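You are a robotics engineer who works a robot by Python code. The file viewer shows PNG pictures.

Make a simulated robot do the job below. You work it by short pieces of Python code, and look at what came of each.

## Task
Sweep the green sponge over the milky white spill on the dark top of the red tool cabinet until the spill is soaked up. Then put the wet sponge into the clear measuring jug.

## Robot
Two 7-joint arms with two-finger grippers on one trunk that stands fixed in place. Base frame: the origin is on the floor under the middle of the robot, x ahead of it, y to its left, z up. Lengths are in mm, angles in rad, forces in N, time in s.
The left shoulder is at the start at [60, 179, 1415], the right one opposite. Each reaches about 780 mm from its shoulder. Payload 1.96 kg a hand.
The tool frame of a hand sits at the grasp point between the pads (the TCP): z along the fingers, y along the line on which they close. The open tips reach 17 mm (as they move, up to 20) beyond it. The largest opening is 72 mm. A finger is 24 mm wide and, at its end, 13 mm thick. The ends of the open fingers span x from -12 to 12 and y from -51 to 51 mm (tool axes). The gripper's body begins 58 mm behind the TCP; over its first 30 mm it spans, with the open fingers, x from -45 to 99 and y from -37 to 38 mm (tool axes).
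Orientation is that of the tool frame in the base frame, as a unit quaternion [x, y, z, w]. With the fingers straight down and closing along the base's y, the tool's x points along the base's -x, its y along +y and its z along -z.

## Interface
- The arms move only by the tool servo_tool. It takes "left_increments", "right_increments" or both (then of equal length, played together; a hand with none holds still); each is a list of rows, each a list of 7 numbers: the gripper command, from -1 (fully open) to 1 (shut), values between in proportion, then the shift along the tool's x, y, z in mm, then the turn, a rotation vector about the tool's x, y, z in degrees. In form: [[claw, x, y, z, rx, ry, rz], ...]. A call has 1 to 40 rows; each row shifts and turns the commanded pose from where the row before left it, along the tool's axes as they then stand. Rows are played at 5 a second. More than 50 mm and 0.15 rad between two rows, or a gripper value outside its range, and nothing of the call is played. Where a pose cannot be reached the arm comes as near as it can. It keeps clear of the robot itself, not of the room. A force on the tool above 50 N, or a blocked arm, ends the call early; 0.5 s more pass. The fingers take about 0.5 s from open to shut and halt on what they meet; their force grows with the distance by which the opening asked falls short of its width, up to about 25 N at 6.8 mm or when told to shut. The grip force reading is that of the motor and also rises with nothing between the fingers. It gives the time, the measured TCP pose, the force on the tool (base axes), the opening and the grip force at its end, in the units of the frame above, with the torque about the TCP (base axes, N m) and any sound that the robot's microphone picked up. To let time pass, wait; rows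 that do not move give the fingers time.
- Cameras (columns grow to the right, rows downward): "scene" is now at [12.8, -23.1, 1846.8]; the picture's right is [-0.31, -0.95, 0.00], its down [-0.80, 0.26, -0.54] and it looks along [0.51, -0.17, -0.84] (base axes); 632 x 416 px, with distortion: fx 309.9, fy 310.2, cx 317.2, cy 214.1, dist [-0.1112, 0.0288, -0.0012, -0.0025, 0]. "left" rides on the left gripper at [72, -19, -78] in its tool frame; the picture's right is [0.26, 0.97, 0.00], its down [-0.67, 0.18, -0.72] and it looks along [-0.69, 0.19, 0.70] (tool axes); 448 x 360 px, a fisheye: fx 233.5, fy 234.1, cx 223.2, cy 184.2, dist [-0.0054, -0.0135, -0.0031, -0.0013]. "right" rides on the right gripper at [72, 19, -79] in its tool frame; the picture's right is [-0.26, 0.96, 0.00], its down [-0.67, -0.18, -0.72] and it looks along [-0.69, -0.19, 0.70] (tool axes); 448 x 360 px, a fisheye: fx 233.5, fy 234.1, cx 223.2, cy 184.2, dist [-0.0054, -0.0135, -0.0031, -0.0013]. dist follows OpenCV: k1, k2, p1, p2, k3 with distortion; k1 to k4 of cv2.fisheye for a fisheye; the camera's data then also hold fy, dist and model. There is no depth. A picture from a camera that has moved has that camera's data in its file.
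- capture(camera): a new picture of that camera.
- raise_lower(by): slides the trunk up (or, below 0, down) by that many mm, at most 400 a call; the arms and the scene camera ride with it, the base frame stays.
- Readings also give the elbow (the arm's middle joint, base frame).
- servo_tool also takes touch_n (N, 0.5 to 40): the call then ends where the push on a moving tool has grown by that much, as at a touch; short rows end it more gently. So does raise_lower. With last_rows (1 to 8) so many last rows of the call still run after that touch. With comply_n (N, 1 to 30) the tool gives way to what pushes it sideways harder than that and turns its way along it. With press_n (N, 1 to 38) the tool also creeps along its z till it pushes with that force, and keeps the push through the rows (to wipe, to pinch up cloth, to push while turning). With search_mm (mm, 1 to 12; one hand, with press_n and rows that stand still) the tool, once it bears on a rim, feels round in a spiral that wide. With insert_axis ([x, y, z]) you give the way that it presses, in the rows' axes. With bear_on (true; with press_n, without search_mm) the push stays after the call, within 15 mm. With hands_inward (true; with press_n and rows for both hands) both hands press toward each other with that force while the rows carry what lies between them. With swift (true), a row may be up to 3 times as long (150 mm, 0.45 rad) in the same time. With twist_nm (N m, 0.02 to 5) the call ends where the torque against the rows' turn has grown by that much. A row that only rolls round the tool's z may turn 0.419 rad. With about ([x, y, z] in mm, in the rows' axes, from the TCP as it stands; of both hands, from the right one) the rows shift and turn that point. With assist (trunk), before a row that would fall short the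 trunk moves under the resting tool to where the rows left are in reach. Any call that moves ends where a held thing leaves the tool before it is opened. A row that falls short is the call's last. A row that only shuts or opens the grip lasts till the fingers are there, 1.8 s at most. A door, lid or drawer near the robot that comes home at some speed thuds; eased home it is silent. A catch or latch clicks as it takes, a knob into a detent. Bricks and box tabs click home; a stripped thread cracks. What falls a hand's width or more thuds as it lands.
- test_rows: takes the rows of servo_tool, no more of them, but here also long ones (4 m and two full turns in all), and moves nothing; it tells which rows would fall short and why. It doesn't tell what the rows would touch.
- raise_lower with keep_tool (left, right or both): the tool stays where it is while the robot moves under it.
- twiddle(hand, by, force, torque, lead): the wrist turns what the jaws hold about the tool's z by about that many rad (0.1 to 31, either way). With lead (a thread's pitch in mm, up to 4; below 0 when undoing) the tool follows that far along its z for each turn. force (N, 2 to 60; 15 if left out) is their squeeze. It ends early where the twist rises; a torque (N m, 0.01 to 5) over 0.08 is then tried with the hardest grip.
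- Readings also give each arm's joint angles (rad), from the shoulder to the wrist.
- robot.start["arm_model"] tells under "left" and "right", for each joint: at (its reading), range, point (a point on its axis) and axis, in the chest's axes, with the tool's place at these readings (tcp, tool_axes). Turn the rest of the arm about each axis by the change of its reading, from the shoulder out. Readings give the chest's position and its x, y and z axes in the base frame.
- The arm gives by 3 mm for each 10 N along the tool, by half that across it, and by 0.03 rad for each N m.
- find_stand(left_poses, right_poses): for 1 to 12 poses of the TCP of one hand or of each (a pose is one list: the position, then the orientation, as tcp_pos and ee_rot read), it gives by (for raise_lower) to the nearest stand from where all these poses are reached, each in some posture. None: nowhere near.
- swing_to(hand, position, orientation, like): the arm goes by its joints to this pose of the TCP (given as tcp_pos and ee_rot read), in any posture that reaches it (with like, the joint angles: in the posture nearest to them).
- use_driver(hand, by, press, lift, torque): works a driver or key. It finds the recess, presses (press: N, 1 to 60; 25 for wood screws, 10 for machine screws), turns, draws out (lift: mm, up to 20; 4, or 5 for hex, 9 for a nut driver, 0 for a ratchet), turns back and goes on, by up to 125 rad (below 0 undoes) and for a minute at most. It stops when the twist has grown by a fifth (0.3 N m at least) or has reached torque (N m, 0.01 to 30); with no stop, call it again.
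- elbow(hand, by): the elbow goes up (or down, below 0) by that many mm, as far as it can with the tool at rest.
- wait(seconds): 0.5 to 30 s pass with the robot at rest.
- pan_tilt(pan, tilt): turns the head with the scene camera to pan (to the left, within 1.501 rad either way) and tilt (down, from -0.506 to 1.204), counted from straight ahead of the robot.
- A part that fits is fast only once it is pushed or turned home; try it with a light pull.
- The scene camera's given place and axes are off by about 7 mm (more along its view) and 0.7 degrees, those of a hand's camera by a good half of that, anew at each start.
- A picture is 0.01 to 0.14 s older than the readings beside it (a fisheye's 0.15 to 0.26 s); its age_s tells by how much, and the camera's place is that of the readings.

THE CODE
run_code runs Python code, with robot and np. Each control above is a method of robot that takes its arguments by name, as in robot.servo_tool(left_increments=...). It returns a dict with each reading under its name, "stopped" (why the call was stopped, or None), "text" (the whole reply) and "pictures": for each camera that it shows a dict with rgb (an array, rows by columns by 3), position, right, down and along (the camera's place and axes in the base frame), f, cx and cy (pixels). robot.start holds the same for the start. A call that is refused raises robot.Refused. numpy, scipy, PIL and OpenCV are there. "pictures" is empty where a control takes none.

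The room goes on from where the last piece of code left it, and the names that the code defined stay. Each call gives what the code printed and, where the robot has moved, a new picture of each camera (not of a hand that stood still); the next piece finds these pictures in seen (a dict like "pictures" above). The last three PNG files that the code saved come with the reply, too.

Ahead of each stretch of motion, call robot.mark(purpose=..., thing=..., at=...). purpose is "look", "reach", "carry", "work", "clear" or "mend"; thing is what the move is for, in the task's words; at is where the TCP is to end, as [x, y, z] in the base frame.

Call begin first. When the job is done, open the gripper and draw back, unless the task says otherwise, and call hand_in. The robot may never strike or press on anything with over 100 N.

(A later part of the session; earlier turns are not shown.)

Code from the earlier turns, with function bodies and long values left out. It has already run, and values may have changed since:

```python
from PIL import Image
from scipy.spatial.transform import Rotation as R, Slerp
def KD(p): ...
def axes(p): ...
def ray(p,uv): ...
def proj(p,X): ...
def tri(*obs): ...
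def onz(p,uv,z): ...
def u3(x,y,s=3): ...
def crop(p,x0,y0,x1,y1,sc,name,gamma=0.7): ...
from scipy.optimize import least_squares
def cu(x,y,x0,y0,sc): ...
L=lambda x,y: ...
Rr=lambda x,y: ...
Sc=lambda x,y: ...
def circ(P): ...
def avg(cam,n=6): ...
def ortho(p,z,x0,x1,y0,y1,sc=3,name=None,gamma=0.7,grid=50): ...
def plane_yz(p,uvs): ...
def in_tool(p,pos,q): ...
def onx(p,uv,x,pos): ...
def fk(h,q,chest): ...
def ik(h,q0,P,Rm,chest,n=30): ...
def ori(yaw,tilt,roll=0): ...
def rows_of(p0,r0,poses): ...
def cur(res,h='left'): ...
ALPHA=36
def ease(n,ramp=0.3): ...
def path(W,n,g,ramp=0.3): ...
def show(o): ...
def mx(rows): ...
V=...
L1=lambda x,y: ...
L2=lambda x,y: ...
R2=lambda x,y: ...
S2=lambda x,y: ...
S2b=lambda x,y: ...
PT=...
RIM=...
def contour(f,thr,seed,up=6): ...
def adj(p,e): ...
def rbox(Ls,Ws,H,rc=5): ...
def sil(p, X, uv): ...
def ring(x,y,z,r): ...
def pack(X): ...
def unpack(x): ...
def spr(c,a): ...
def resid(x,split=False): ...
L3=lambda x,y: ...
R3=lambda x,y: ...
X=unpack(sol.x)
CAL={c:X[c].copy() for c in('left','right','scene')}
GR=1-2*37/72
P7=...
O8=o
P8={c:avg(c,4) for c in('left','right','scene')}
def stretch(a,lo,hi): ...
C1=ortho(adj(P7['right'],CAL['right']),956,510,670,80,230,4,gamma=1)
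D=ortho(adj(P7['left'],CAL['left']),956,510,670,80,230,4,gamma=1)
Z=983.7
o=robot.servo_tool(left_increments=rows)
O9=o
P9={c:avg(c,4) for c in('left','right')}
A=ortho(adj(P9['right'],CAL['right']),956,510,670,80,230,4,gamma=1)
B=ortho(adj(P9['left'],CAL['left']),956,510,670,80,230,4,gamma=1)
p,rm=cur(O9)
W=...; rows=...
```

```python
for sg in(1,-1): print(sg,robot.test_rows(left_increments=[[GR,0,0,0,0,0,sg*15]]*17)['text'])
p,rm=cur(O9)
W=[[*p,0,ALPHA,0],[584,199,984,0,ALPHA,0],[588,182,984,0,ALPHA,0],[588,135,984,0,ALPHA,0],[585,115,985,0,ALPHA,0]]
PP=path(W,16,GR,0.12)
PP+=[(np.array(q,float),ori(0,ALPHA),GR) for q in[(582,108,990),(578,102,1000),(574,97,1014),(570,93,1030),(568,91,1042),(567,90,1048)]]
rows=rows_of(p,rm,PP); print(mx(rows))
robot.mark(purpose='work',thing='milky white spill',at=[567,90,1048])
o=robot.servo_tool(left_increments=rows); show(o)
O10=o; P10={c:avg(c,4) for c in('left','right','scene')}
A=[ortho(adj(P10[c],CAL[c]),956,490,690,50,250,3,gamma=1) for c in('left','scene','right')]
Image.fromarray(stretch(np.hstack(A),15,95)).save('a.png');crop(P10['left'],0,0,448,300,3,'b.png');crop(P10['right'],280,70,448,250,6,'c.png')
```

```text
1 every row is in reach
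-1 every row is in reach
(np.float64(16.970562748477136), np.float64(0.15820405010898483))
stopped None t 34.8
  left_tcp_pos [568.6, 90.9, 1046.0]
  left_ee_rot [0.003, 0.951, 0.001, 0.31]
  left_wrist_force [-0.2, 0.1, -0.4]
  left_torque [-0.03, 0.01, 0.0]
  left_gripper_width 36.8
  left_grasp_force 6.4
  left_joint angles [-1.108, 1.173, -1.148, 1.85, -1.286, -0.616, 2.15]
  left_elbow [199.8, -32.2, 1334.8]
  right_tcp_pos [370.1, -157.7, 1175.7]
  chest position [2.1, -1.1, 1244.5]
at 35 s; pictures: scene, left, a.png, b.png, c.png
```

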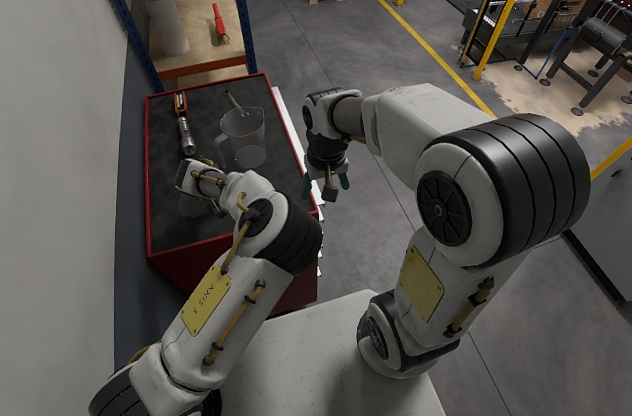

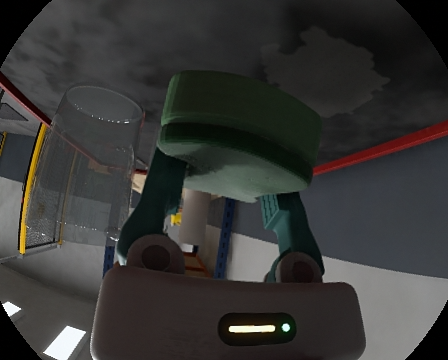

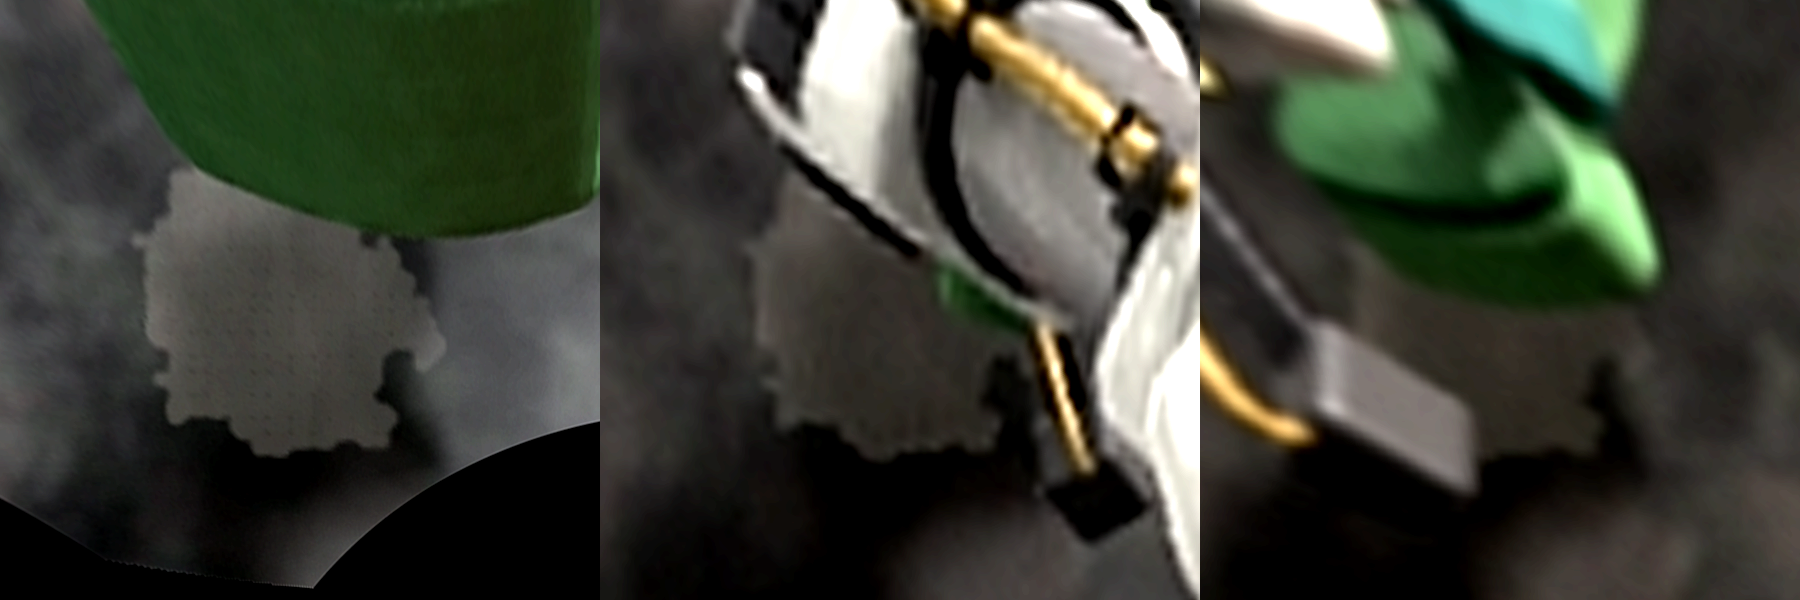

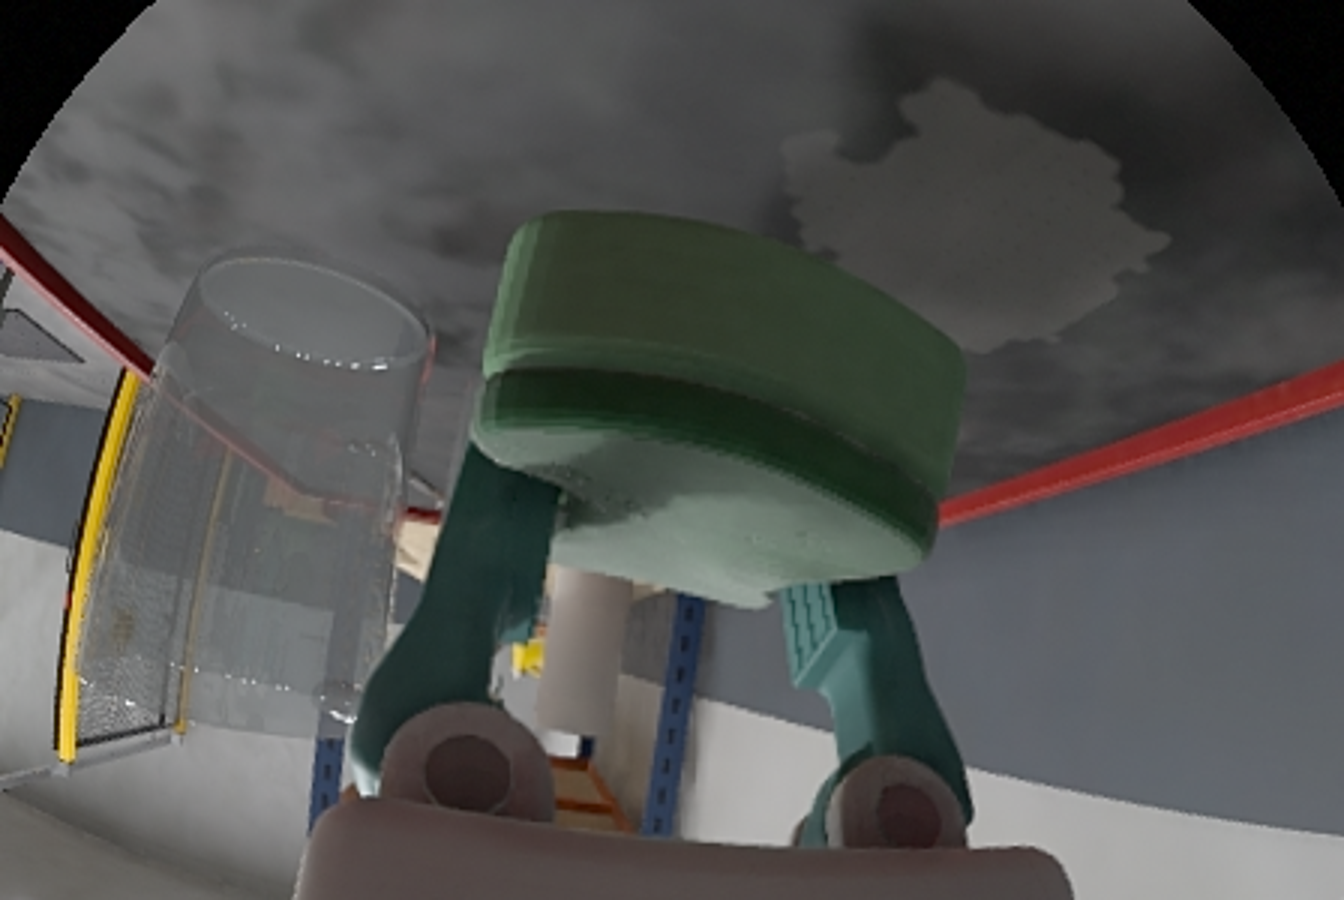

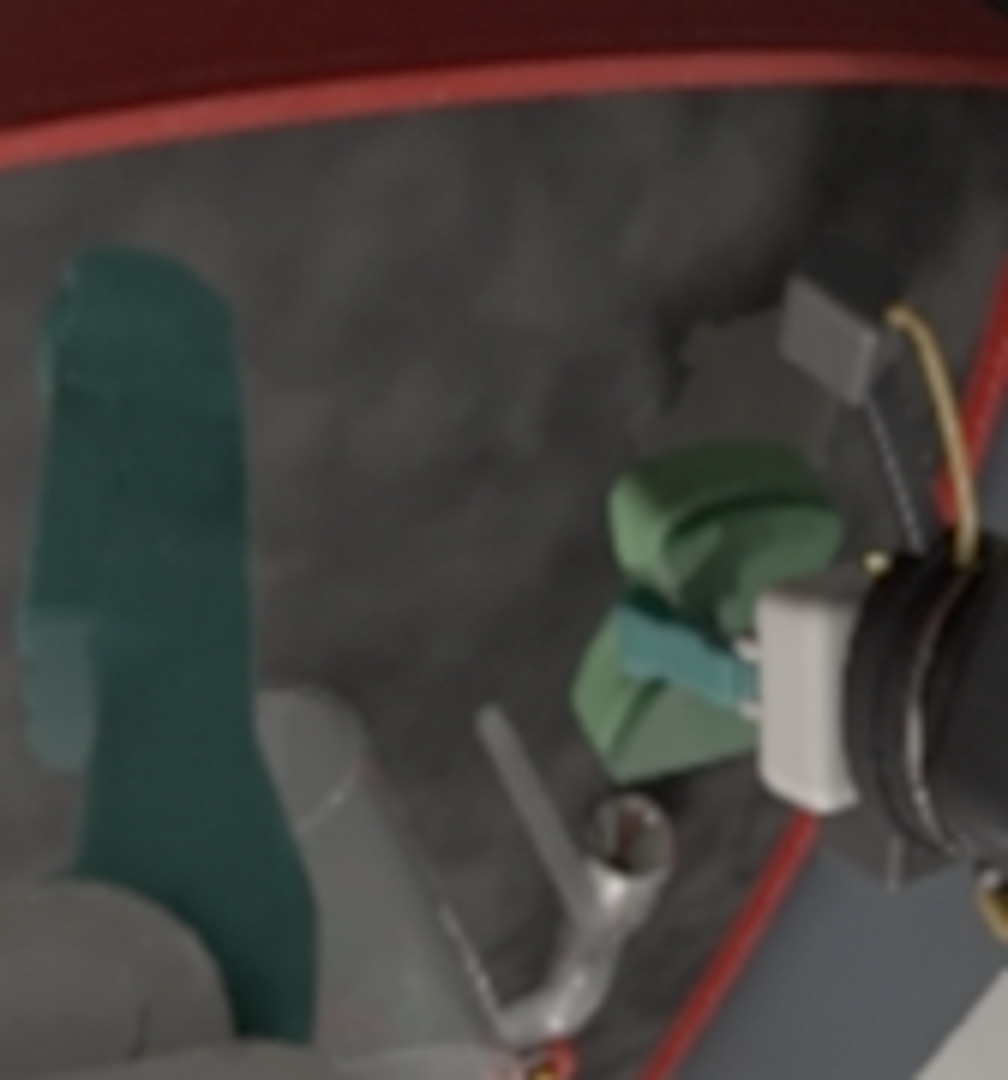

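```python
A=[ortho(adj(P10['left'],CAL['left']),956,490,690,50,250,3,gamma=1)]
for i in range(2):
    o=robot.wait(seconds=3); print(o['time'],o['left_wrist_force'],o['left_tcp_pos'])
    pl=avg('left',4); A.append(ortho(adj(pl,CAL['left']),956,490,690,50,250,3,gamma=1))
O11=o
for a in A: print(a[425:445,245:285].mean(),a[465:485,245:285].mean(),a[280:320,160:180].mean(),a[280:320,110:135].mean())
Image.fromarray(stretch(np.hstack(A),15,95)).save('a.png')
```

```text
37.8 [0.3, -0.6, -0.2] [568.5, 90.7, 1046.1]
40.8 [-0.3, -0.1, 0.0] [568.5, 90.7, 1046.1]
32.30166666666667 12.959166666666667 43.13583333333333 36.106
26.416666666666668 12.695833333333333 37.787083333333335 35.465
21.109166666666667 12.042916666666667 32.47125 34.19433333333333
at 41 s; pictures: scene, a.png
```

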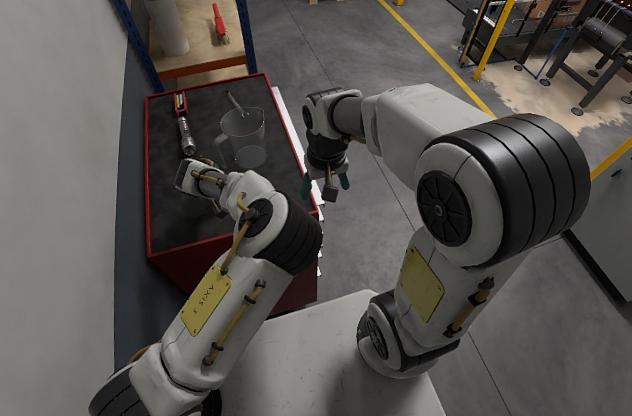

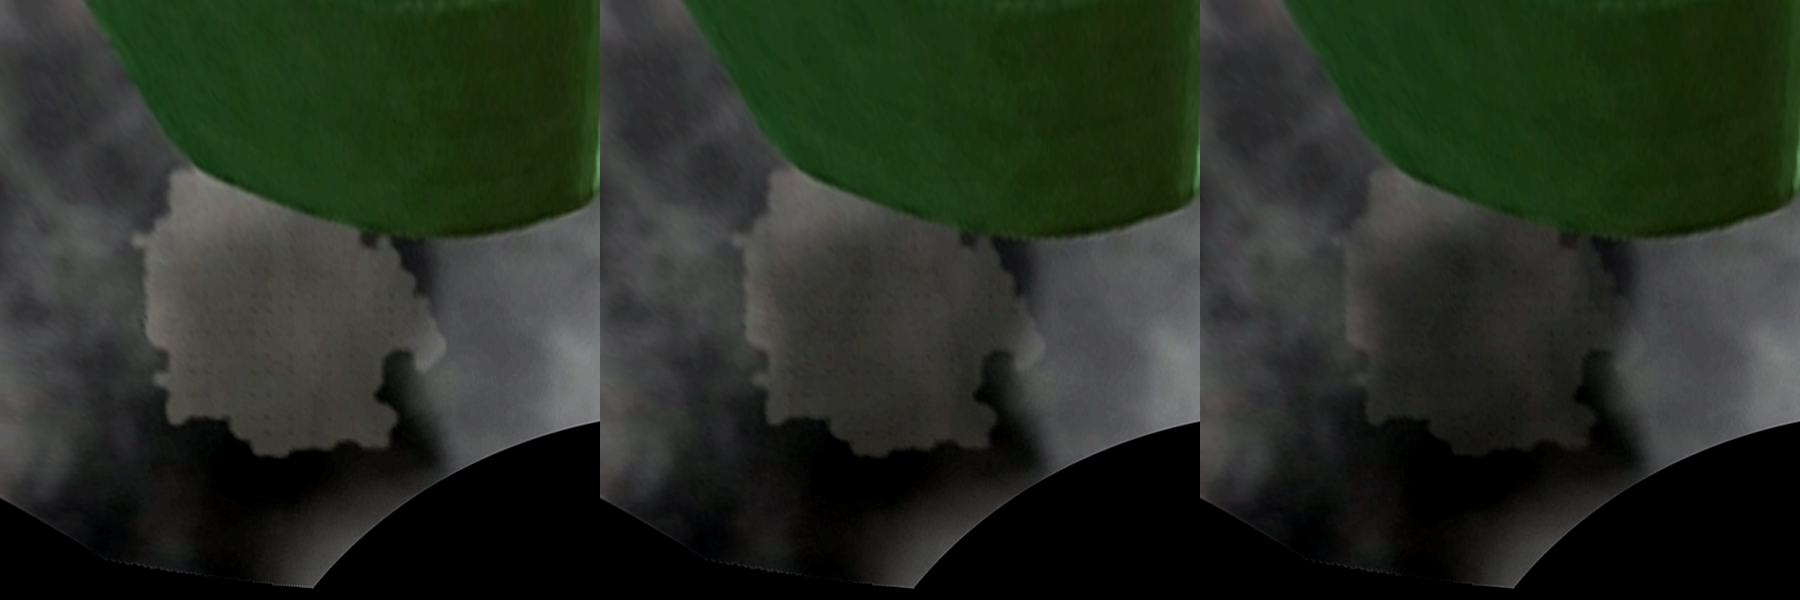

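```python
Lq=lambda x,y:cu(x,y,0,0,3);Rq=lambda x,y:cu(x,y,280,70,6)
pl=adj(P10['left'],CAL['left']);pr=adj(P10['right'],CAL['right']);p,rm=cur(O10)
ul=[Lq(*q) for q in[(510,245),(492,320),(471,425),(560,212),(930,322),(964,380),(950,470),(935,545),(565,562),(760,607)]]
ur=[Rq(*q) for q in[(610,495),(640,465),(790,450),(843,525),(571,700),(590,742),(618,782),(690,770),(745,752),(615,545)]]
B0=rbox(94.4,64.2,32.8)
def spg(x): return R.from_euler('zyx',x[3:],degrees=True).apply(B0)+x[:3]
f=lambda x:np.r_[sil(pl,spg(x),ul)/2,sil(pr,spg(x),ur)/0.7]
so=least_squares(f,np.r_[p+[15,0,2],0,0,0],loss='soft_l1'); print(so.x-np.r_[p,0,0,0],so.fun)
ST=(spg(so.x)-p)@rm
import matplotlib; matplotlib.use('Agg')
```

```text
[19.6 -0.7 -2.1  0.5  0.1  2.6] [ 1.3  0.1 -1.8 -0.8 -0.3  1.7  0.2 -0.8  0.6  2.4  3.3  1.6 -0.5 -2.1
  0.4 -0.  -0.8  0.2 -0.8 -0.6]
Traceback (most recent call last):
  File "code22", line 11, in <module>
    import matplotlib; matplotlib.use('Agg')
    ^^^^^^^^^^^^^^^^^
ModuleNotFoundError: No module named 'matplotlib'
at 41 s; pictures: none, as the robot has not moved
```

```python
J=np.array([703.8,-36.3]);ZR=1102.8;ZB=961.5
def boxpts(x,y,z,n=7):
    return np.array(np.meshgrid(np.linspace(*x,n),np.linspace(*y,n),np.linspace(*z,n))).reshape(3,-1).T
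def fingers(w):
    P=[]
    for z in np.linspace(-55,17,14):
        yo=np.interp(z,[-55,-45,8,17],[32,36,51-(72-w)/2,48-(72-w)/2])
        P+=[(x,sy*yo,z) for x in(-12,12) for sy in(-1,1)]
    return np.array(P)
BODY=np.vstack([boxpts((-27,27),(-38,38),(-90,-58),12),boxpts((-46,-25),(-17,17),(-92,-59)),boxpts((58,99),(-40,0),(-104,-62)),boxpts((-42,42),(-42,42),(-150,-92))])
SPG=(R.from_euler('zyx',so.x[3:],degrees=True).apply(boxpts((-50,48),(-31,31),(-32.8,0),9))+so.x[:3]-p)@rm
from scipy.spatial import cKDTree
JUG=np.vstack([ring(*J,z,np.interp(z,[ZB,ZR],[47,57.5])) for z in np.linspace(ZB,ZR,50)]+[ring(*J,ZR+1,60)])
hd=np.array([-.47,.88]);hn=np.array([.88,.47])
JUG=np.vstack([JUG,[[*(J+hd*r_+hn*s_),z] for r_,z in[(62,1096),(72,1096),(82,1096),(92,1092),(98,1082),(99,1060),(100,1040),(100,1020),(100,1000),(100,985)] for s_ in(-10,0,10)]])
T=cKDTree(JUG)
def clr(P,Rm,w=68): return [round(float(T.query(Q@Rm.T+P)[0].min()),1) for Q in(SPG,fingers(w),BODY)]
for tilt in(32,35,38,41):
  for dz in(15,20,25):
    best=None
    for off in range(-16,5,2):
        fw=np.array([np.cos(np.radians(-18)),np.sin(np.radians(-18))]);P=np.r_[J+off*fw,ZR-dz];Rm=ori(-18,tilt,180);c=clr(P,Rm)
        if best is None or min(c)>min(best[1]): best=(off,c,round((SPG@Rm.T+P)[:,2].min()-ZB),round(np.linalg.norm(P-188*Rm[:,2]-[60,178,1245])))
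    print(tilt,dz,best)
```

```text
32 15 (-4, [6.5, 5.9, 15.9], 50, 575)
32 20 (-4, [6.0, 5.5, 11.7], 45, 575)
32 25 (-4, [5.7, 5.2, 7.6], 40, 575)
35 15 (-4, [7.3, 6.0, 14.0], 50, 567)
35 20 (-4, [6.9, 5.5, 10.0], 45, 567)
35 25 (-4, [6.4, 5.2, 5.9], 40, 567)
38 15 (-2, [7.4, 6.3, 10.9], 51, 561)
38 20 (-2, [6.3, 6.0, 7.0], 46, 561)
38 25 (-4, [7.4, 3.8, 3.5], 41, 559)
41 15 (-2, [9.0, 6.4, 9.2], 52, 553)
41 20 (-2, [7.1, 5.4, 5.2], 47, 554)
41 25 (-4, [8.5, 2.4, 2.8], 42, 552)
at 41 s; pictures: none, as the robot has not moved
```

```python
p,rm=cur(O11)
W=[[*p,0,ALPHA,0],[577,76,1125,-5,ALPHA,52],[620,36,1190,-12,ALPHA,118],[675,-14,1203,-17,ALPHA,168],[700,-35,1187,-18,ALPHA,180]]
PP=path(W,28,GR,0.18); rows=rows_of(p,rm,PP); print(mx(rows)); cl=np.array([clr(P,Rm,37) for P,Rm,_ in PP]); print(cl.min(1))
t=robot.test_rows(left_increments=rows); print(t['text'])
if 'every row' in t['text'] and cl.min()>15 and mx(rows)[1]<8.55:
    robot.mark(purpose='carry',thing='wet sponge',at=[700,-35,1187])
    o=robot.servo_tool(left_increments=rows); show(o)
    O12=o; P12={c:avg(c,4) for c in('left','right','scene')}
    crop(P12['left'],60,0,400,300,4,'a.png');crop(P12['scene'],135,40,335,270,5,'b.png');crop(P12['right'],280,70,448,300,5,'c.png')
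```

```text
(np.float64(14.68720546738529), np.float64(8.689790121944233))
[16.9 16.4 16.2 18.1 19.8 19.9 18.1 15.2 13.  12.6 17.1 22.1 27.8 27.4
 27.5 27.5 26.5 24.7 22.5 20.1 18.  16.6 20.3 26.4 27.5 26.4 26.7 26.4]
every row is in reach
at 41 s; pictures: scene
```

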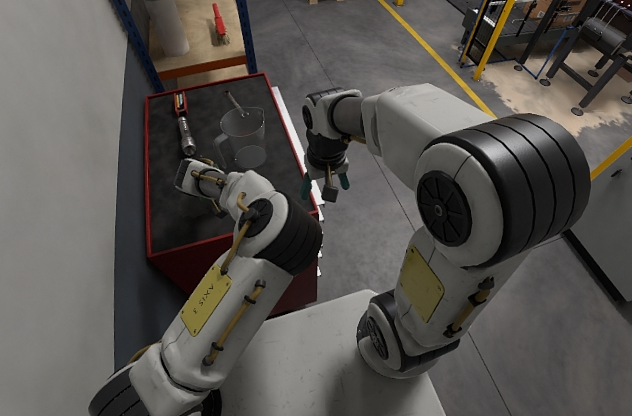

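```python
W=[[*p,0,ALPHA,0],[566,82,1130,-4,ALPHA,46],[608,40,1196,-12,ALPHA,114],[672,-12,1206,-17,ALPHA,167],[700,-35,1185,-18,ALPHA,180]]
PP=path(W,30,GR,0.18); rows=rows_of(p,rm,PP); print(mx(rows)); cl=np.array([clr(P,Rm,37) for P,Rm,_ in PP]); print(cl.min(1))
t=robot.test_rows(left_increments=rows); print(t['text'])
if 'every row' in t['text'] and cl.min()>15 and mx(rows)[1]<8.55:
    robot.mark(purpose='carry',thing='wet sponge',at=[700,-35,1185])
    o=robot.servo_tool(left_increments=rows); show(o)
    O12=o; P12={c:avg(c,4) for c in('left','right','scene')}
    crop(P12['left'],60,0,400,300,4,'a.png');crop(P12['scene'],135,40,335,270,5,'b.png');crop(P12['right'],280,70,448,300,5,'c.png')
```

```text
(np.float64(14.934465205817778), np.float64(8.265407745650121))
[17.1 17.  17.3 19.5 23.1 25.6 26.6 26.5 27.  28.8 30.3 34.7 39.1 42.8
 42.  41.1 40.  38.  35.3 32.2 28.8 25.1 22.1 20.8 24.8 28.7 27.  25.3
 25.4 25.6]
every row is in reach
stopped None t 47.1
  left_tcp_pos [699.8, -33.9, 1184.3]
  left_ee_rot [0.94, -0.146, 0.304, 0.048]
  left_wrist_force [-0.8, 0.2, 0.0]
  left_torque [-0.02, 0.04, 0.02]
  left_gripper_width 36.8
  left_grasp_force 6.4
  left_joint angles [-0.703, 1.281, -1.292, 0.73, -1.761, -1.012, -0.356]
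  left_elbow [280.2, 32.6, 1312.3]
  right_tcp_pos [369.8, -157.9, 1175.6]
  chest position [3.1, -0.6, 1245.1]
at 47 s; pictures: scene, left, a.png, b.png, c.png
```

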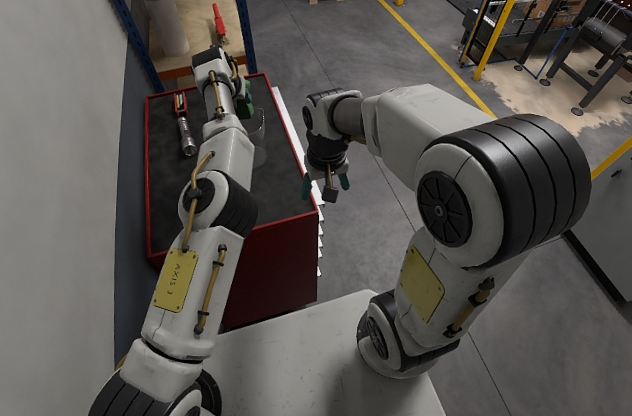

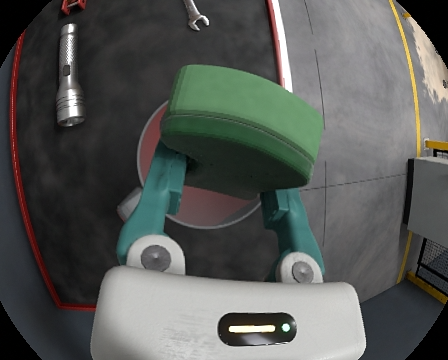

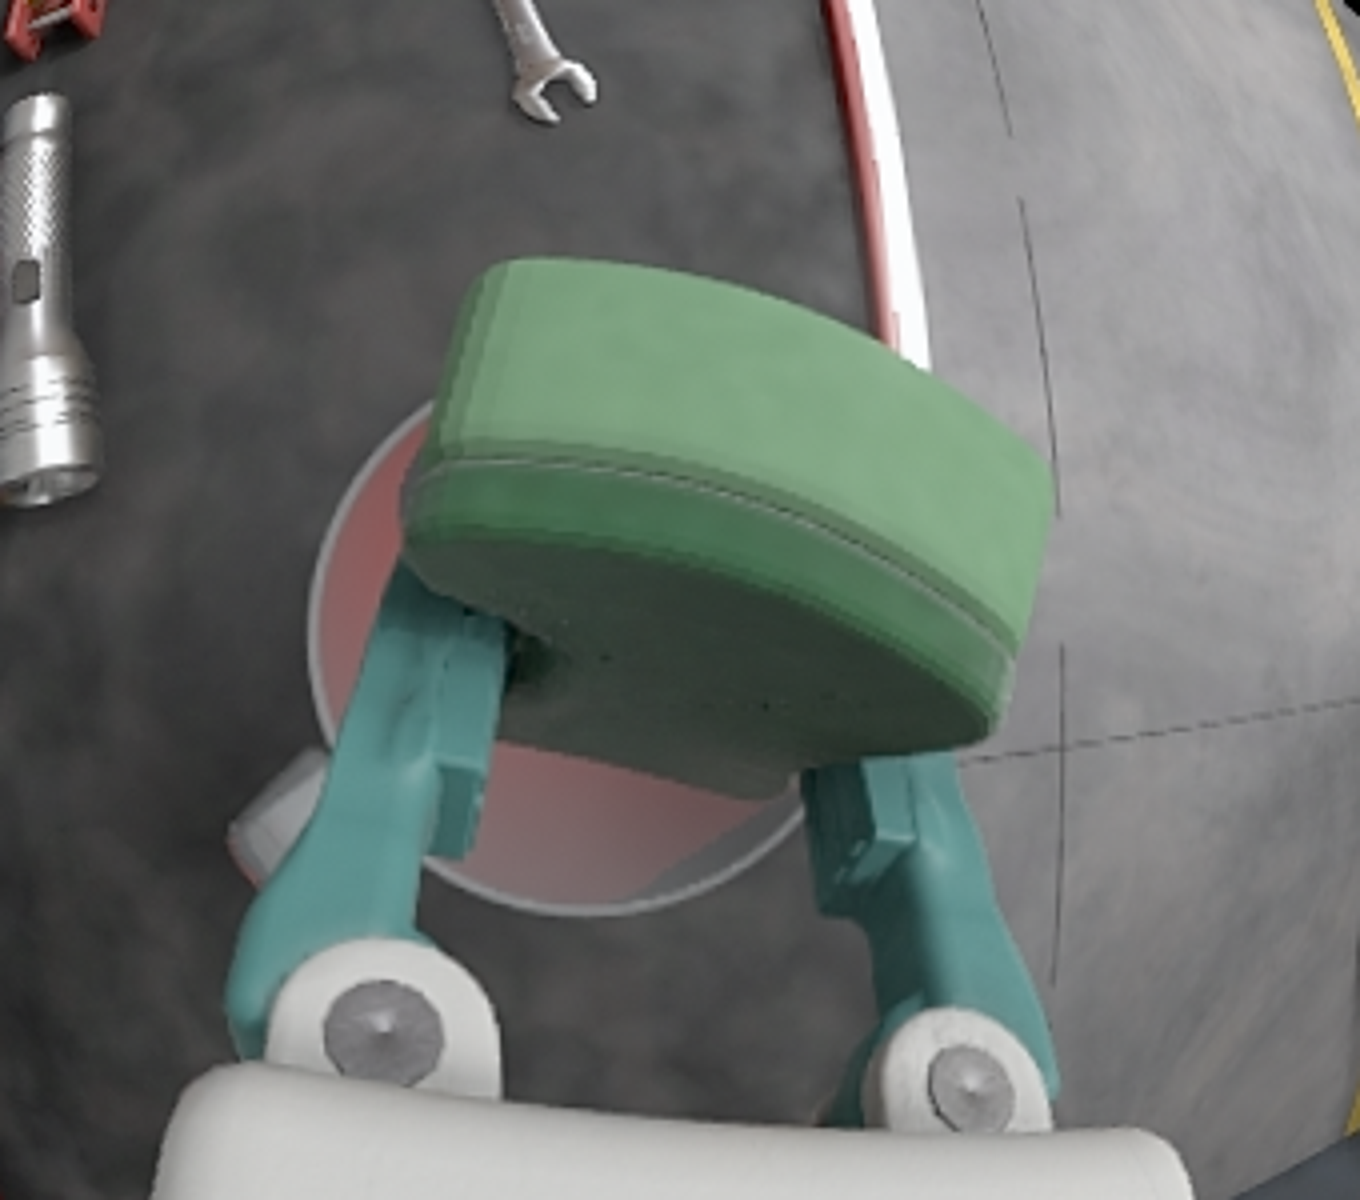

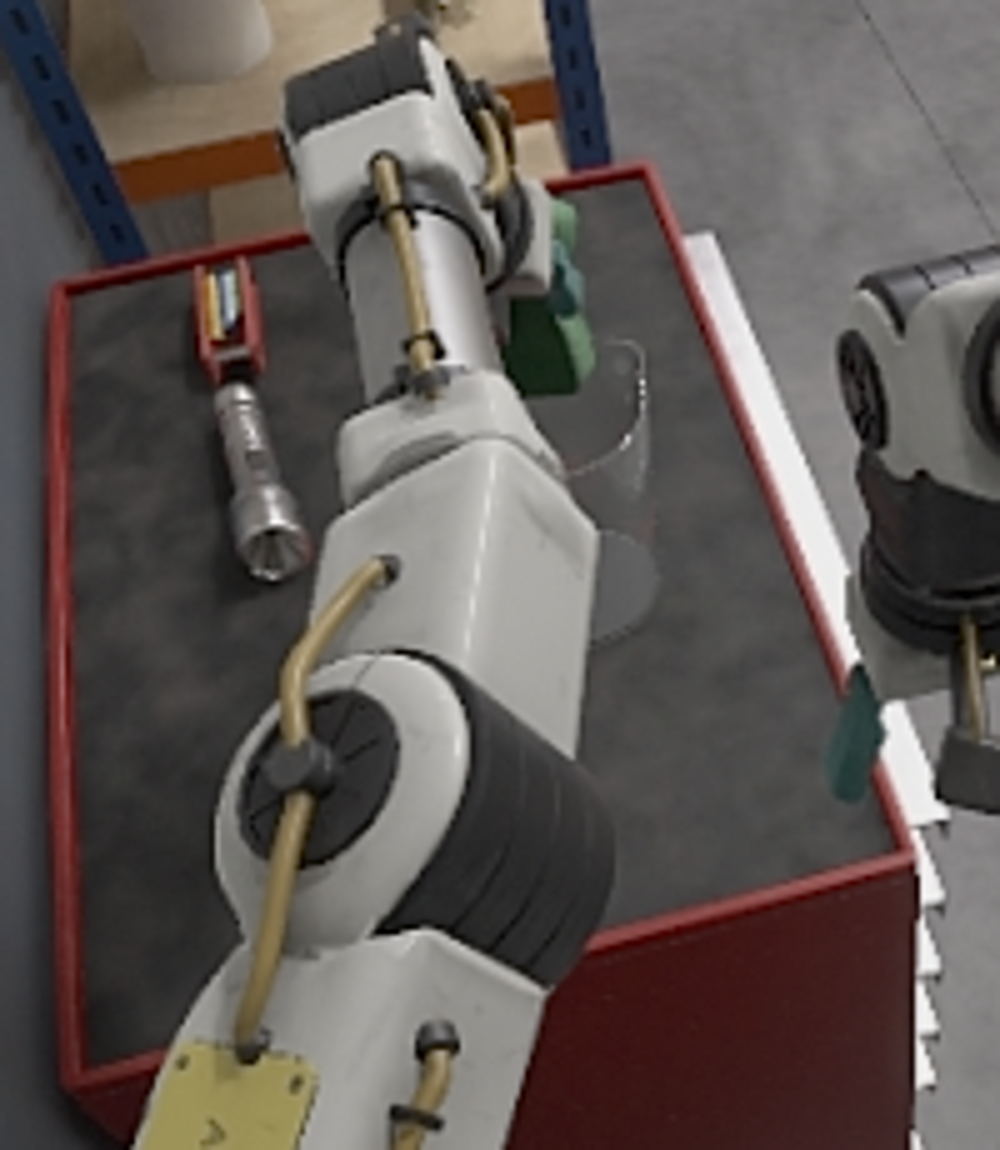

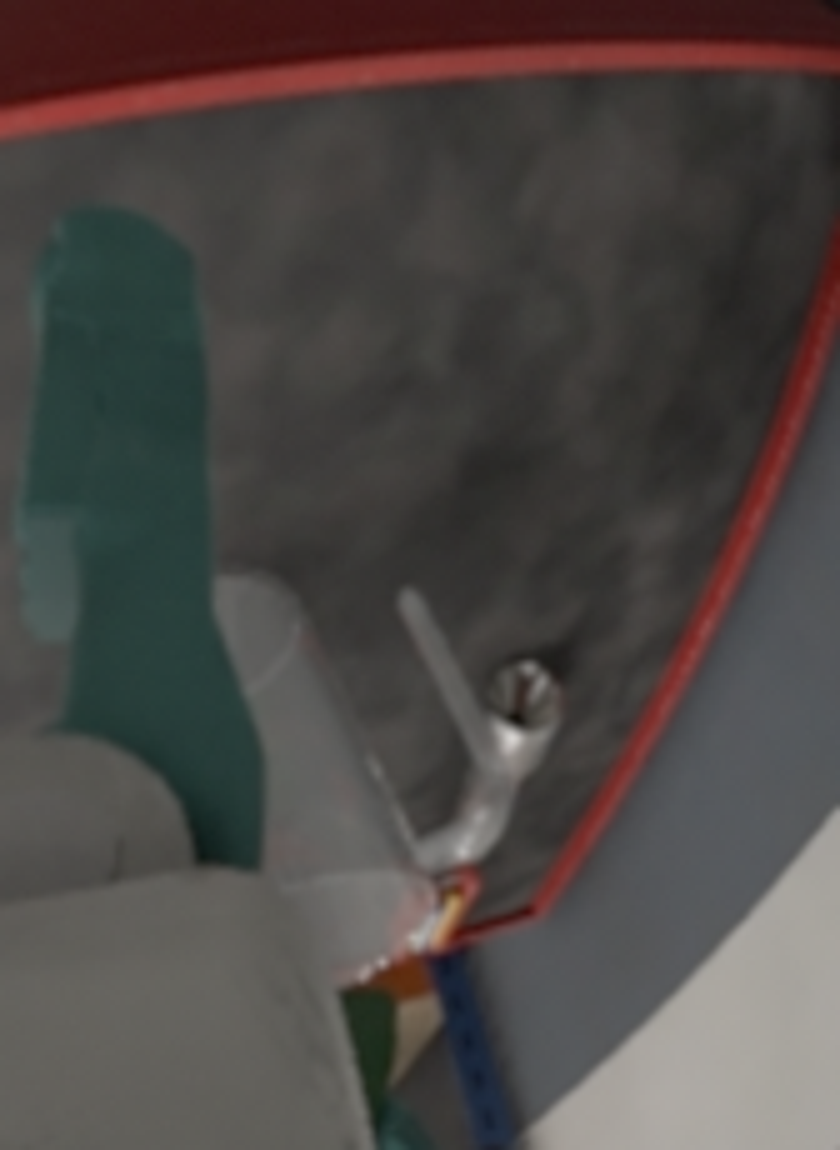

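```python
L12=lambda x,y:cu(x,y,60,0,4)
rim12=[L12(*q) for q in[(425,412),(372,462),(330,535),(313,620),(327,700),(435,870),(510,900),(590,910),(680,897),(750,862),(797,820)]]
pl=adj(P12['left'],CAL['left']); print(circ(onz(pl,rim12,ZR)))
V['l12']=('left',P12['left']); X0={k:v for k,v in X.items()}; X0['l12']=np.zeros(6); RIM['l12']=rim12; PT['NL']['l12']=(57.5,306.5)
sol=least_squares(resid,pack(X0),loss='soft_l1',x_scale='jac',max_nfev=30); X=unpack(sol.x)
for k in('left','l12','zt','jug'): print(k,X[k].round(2).tolist())
pl=adj(P12['left'],X['left']); print(circ(onz(pl,rim12,X['jug'][2])))
p,rm=cur(O12); Q=SPG@rm.T+p; fw3=np.r_[fw,0]; sd3=np.array([-fw[1],fw[0],0]); Jc=np.r_[X['jug'][:2],0]
print(((Q-Jc)@fw3).min(),((Q-Jc)@fw3).max(),((Q-Jc)@sd3).min(),((Q-Jc)@sd3).max(),Q[:,2].min(),Q[:,2].max())
for uv,z in[((500,740),1119),((780,798),1119),((497,263),1204),((1050,470),1204)]:
    q=onz(pl,L12(*uv),z)-Jc; print(round(q@fw3,1),round(q@sd3,1))
A=[ortho(adj(P12[c],X[c]),956,450,760,0,290,2,gamma=1) for c in('left','scene','right')]
Image.fromarray(stretch(np.hstack(A),10,110)).save('a.png')
```

```text
(array([703.8, -33.7]), np.float64(115.6), array([-0.2,  0.2,  0.4,  0.2, -1.2,  1. , -0.1, -0.5,  0. ,  0.1, -0. ]))
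left [0.12, -2.6, -0.64, 0.07, -0.03, -0.19]
l12 [0.04, 0.11, -0.13, -0.0, -0.03, 0.02]
zt [955.55]
jug [703.74, -34.87, 1101.97, 58.66, 46.25, 5.7]
(array([703.7, -34.6]), np.float64(116.7), array([-0.2,  0.2,  0.4,  0.2, -1.2,  1. , -0.1, -0.5,  0. ,  0.1, -0. ]))
-23.8960318809919 39.36085648977144 -32.70095566943271 32.10071323562505 1108.4205356503542 1213.4141689557378
-21.1 16.6
-22.2 -38.9
38.6 29.0
33.9 -30.3
at 47 s; pictures: a.png
```

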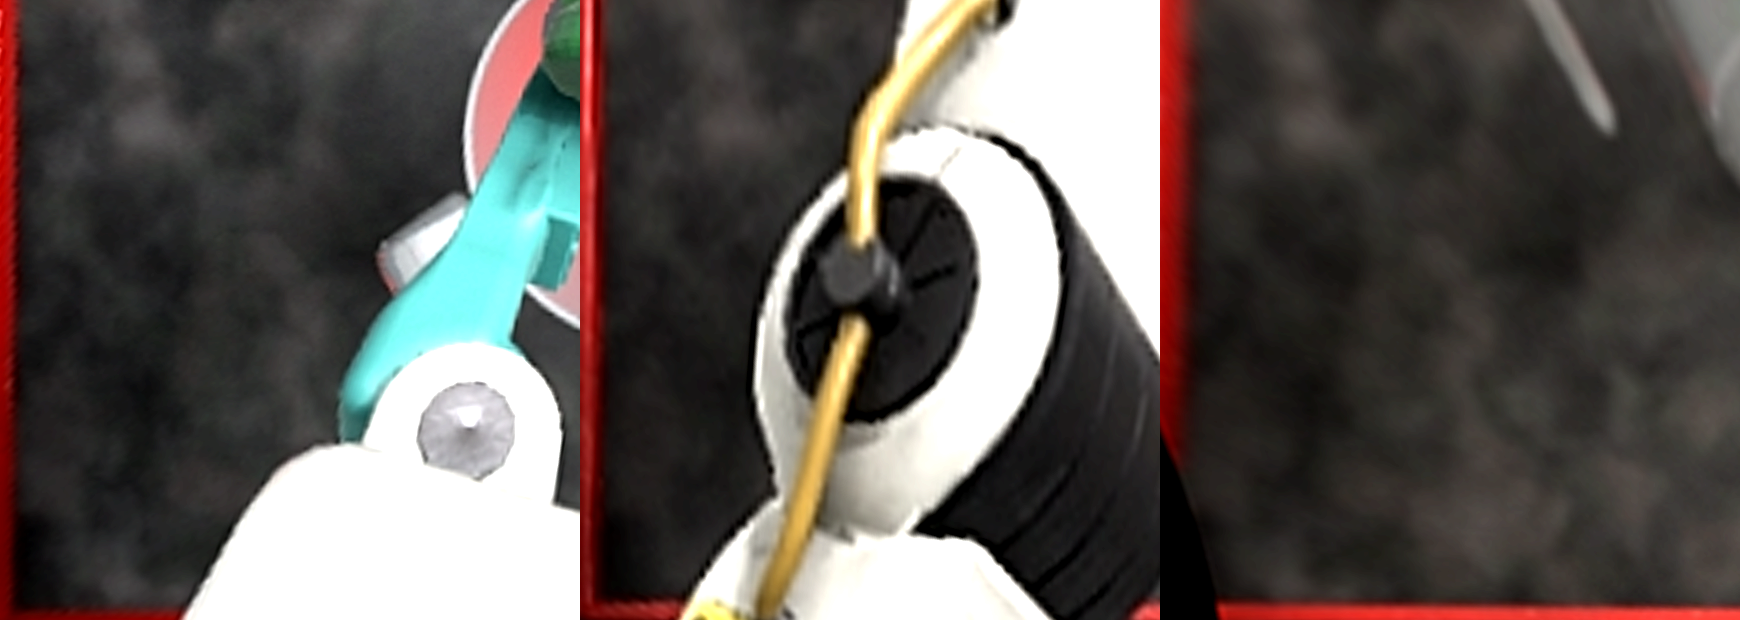

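```python
p,rm=cur(O12); E=np.array([699.5,-33.0,1082.5])
rows=rows_of(p,rm,[(p+(E-p)*t,rm,GR) for t in np.arange(1,22)/21])
t=robot.test_rows(left_increments=rows); print(t['text'])
if 'every row' in t['text']:
    robot.mark(purpose='carry',thing='wet sponge',at=E.tolist())
    o=robot.servo_tool(left_increments=rows,touch_n=2.0); show(o)
    O13=o; P13={c:avg(c,4) for c in('left','right','scene')}
    crop(P13['left'],40,0,420,330,3,'a.png');crop(P13['scene'],185,70,305,210,7,'b.png');crop(P13['right'],290,160,420,300,6,'c.png')
```

```text
every row is in reach
stopped None t 51.8
  left_tcp_pos [698.5, -33.1, 1081.4]
  left_ee_rot [0.94, -0.15, 0.303, 0.05]
  left_wrist_force [-0.5, 1.1, -0.2]
  left_torque [-0.03, 0.03, -0.01]
  left_gripper_width 36.8
  left_grasp_force 6.7
  left_joint angles [-0.744, 1.41, -1.189, 0.85, -1.663, -0.826, -0.49]
  left_elbow [280.2, 20.0, 1275.4]
  right_tcp_pos [370.0, -157.8, 1175.6]
  chest position [3.3, -0.5, 1245.2]
at 52 s; pictures: scene, left, a.png, b.png, c.png
```

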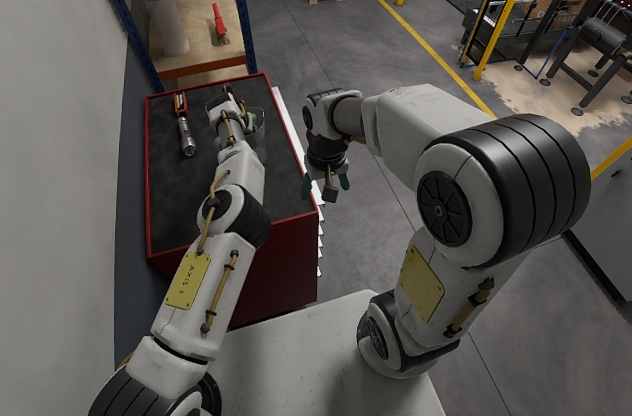

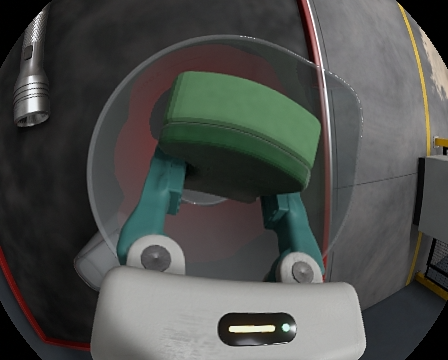

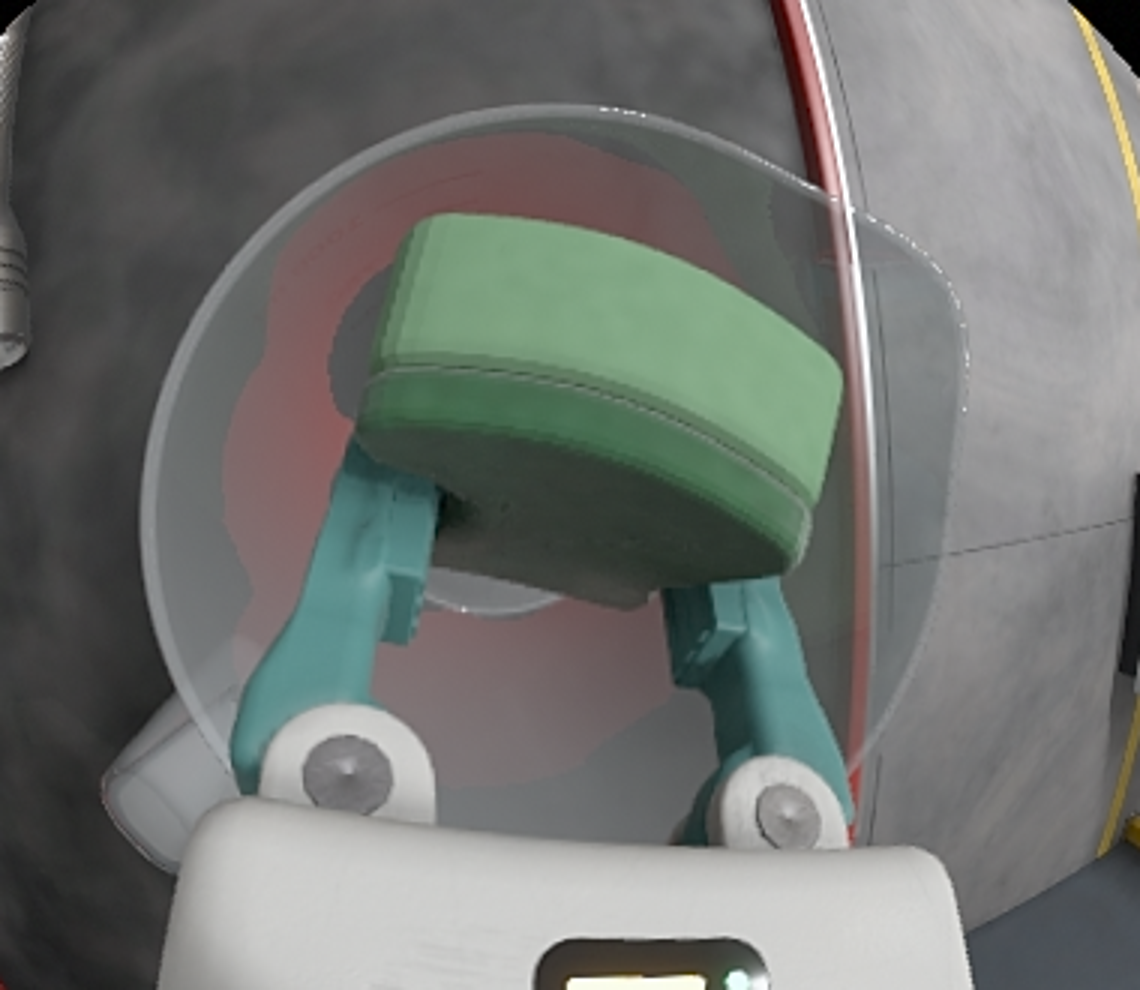

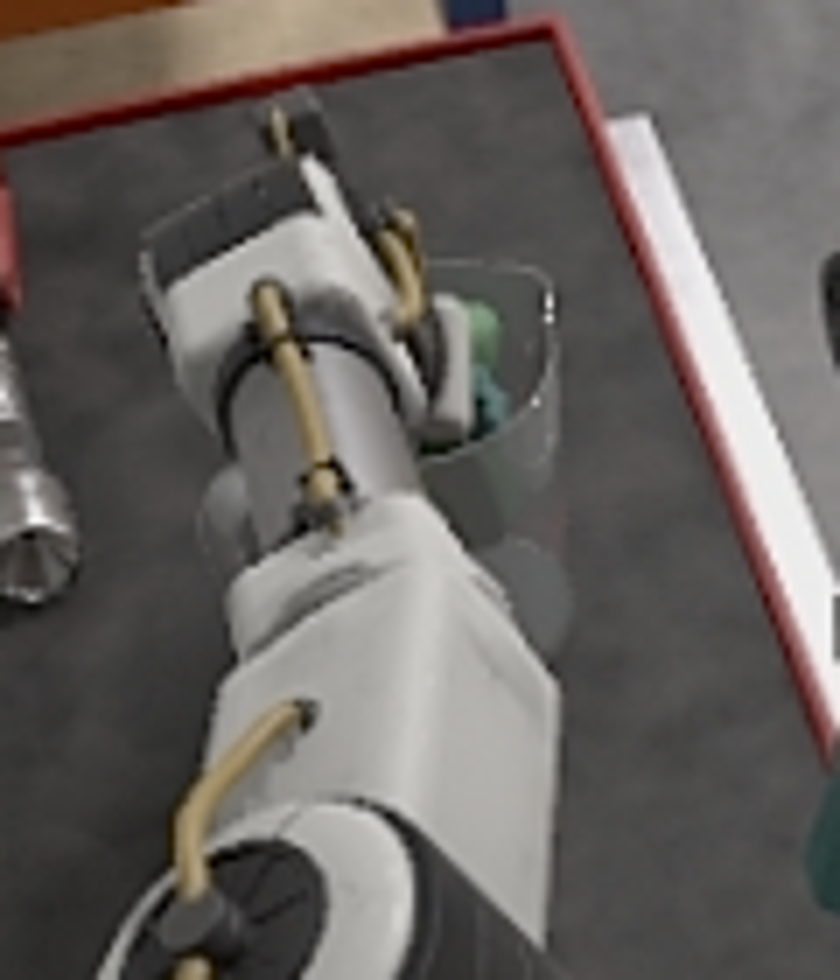

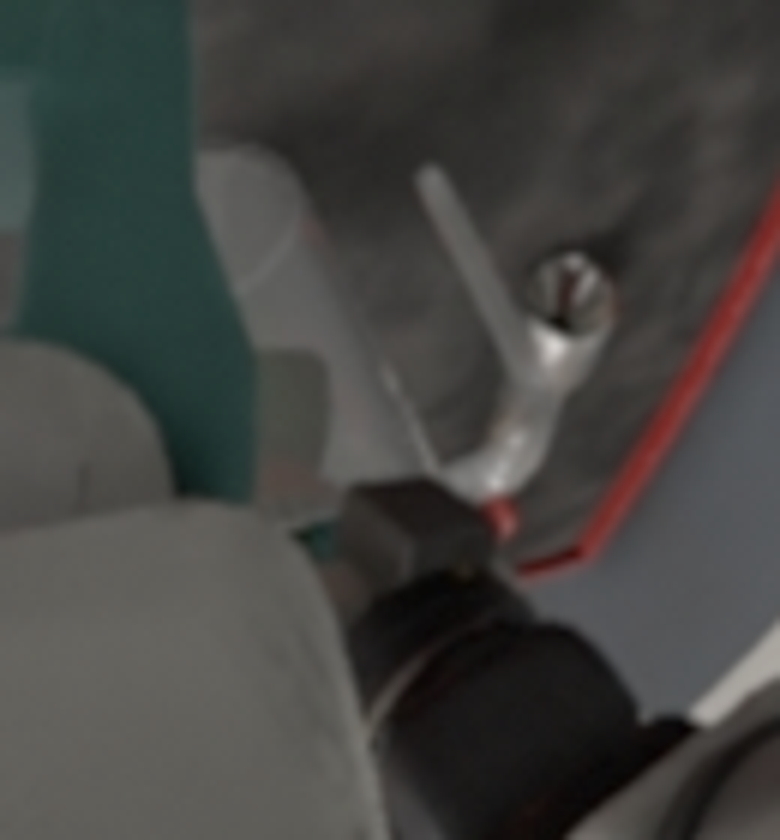

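```python
L13=lambda x,y:cu(x,y,40,0,3)
pl=adj(P13['left'],X['left']); c=circ(onz(pl,[L13(*q) for q in[(545,111),(430,131),(320,186),(225,280),(165,400),(148,520),(163,640),(210,740),(865,757),(905,688)]],1102)); print(c)
p,rm=cur(O13); off=p[:2]-c[0]; print(off@fw,off@sd3[:2])
Q=fingers(72)@rm.T+p; m=Q[:,2]<1103; gap=np.interp(Q[m,2],[ZB,1102],[47,56.5])-np.linalg.norm(Q[m,:2]-c[0],axis=1); print(gap.min())
if gap.min()>0.5:
    robot.mark(purpose='clear',thing='wet sponge',at=p.tolist())
    o=robot.servo_tool(left_increments=[[1-2*w/72,0,0,0,0,0,0] for w in(50,61,70)]); print(o['text'])
    O14=o; P14={c:avg(c,4) for c in('left','right')}
    crop(P14['left'],40,0,420,330,3,'a.png');crop(P14['right'],290,160,420,300,6,'c.png')
```

```text
(array([701. , -35.2]), np.float64(115.0), array([-0.1, -0. ,  0.1,  0.1,  0.1, -0.3,  0.1, -0. ,  0.3, -0.3]))
-3.0474861585076725 1.257654898802412
1.8385977570061414
time: 53.2
left_tcp_pos: [698.8, -32.9, 1080.9]
left_ee_rot: [0.94, -0.149, 0.304, 0.049]
left_wrist_force: [-0.2, 0.2, 0.1]
left_mean force: [-0.17, -0.04, -0.06]
left_torque: [-0.03, 0.0, -0.01]
left_gripper_width: 69.4
left_grasp_force: 0.0
left_joint angles: [-0.742, 1.412, -1.189, 0.848, -1.663, -0.824, -0.489]
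left_elbow: [281.2, 23.5, 1273.2]
right_tcp_pos: [370.0, -157.8, 1175.6]
right_ee_rot: [0.0, 1.0, 0.001, 0.001]
right_wrist_force: [-0.3, -0.2, 0.7]
right_mean force: [0.13, 0.15, -0.02]
right_torque: [0.01, 0.02, 0.01]
right_gripper_width: 71.9
right_grasp_force: 0.0
right_joint angles: [-0.037, -0.01, 0.033, 2.19, 0.0, 0.96, 0.07]
right_elbow: [90.5, -175.5, 1515.3]
left joints allow a turn about the tool's z of: [2.443, -3.491]
trunk travel left (down, up): [-790.0, 200.0]
chest position: [3.2, -0.5, 1245.2]
chest axes: [[1.0, 0.0, -0.0021], [0.0, 1.0, 0.0007], [0.0021, -0.0007, 1.0]]
head pan, tilt: [-0.312, 1.002]
at 54 s; pictures: scene, left, a.png, c.png
```

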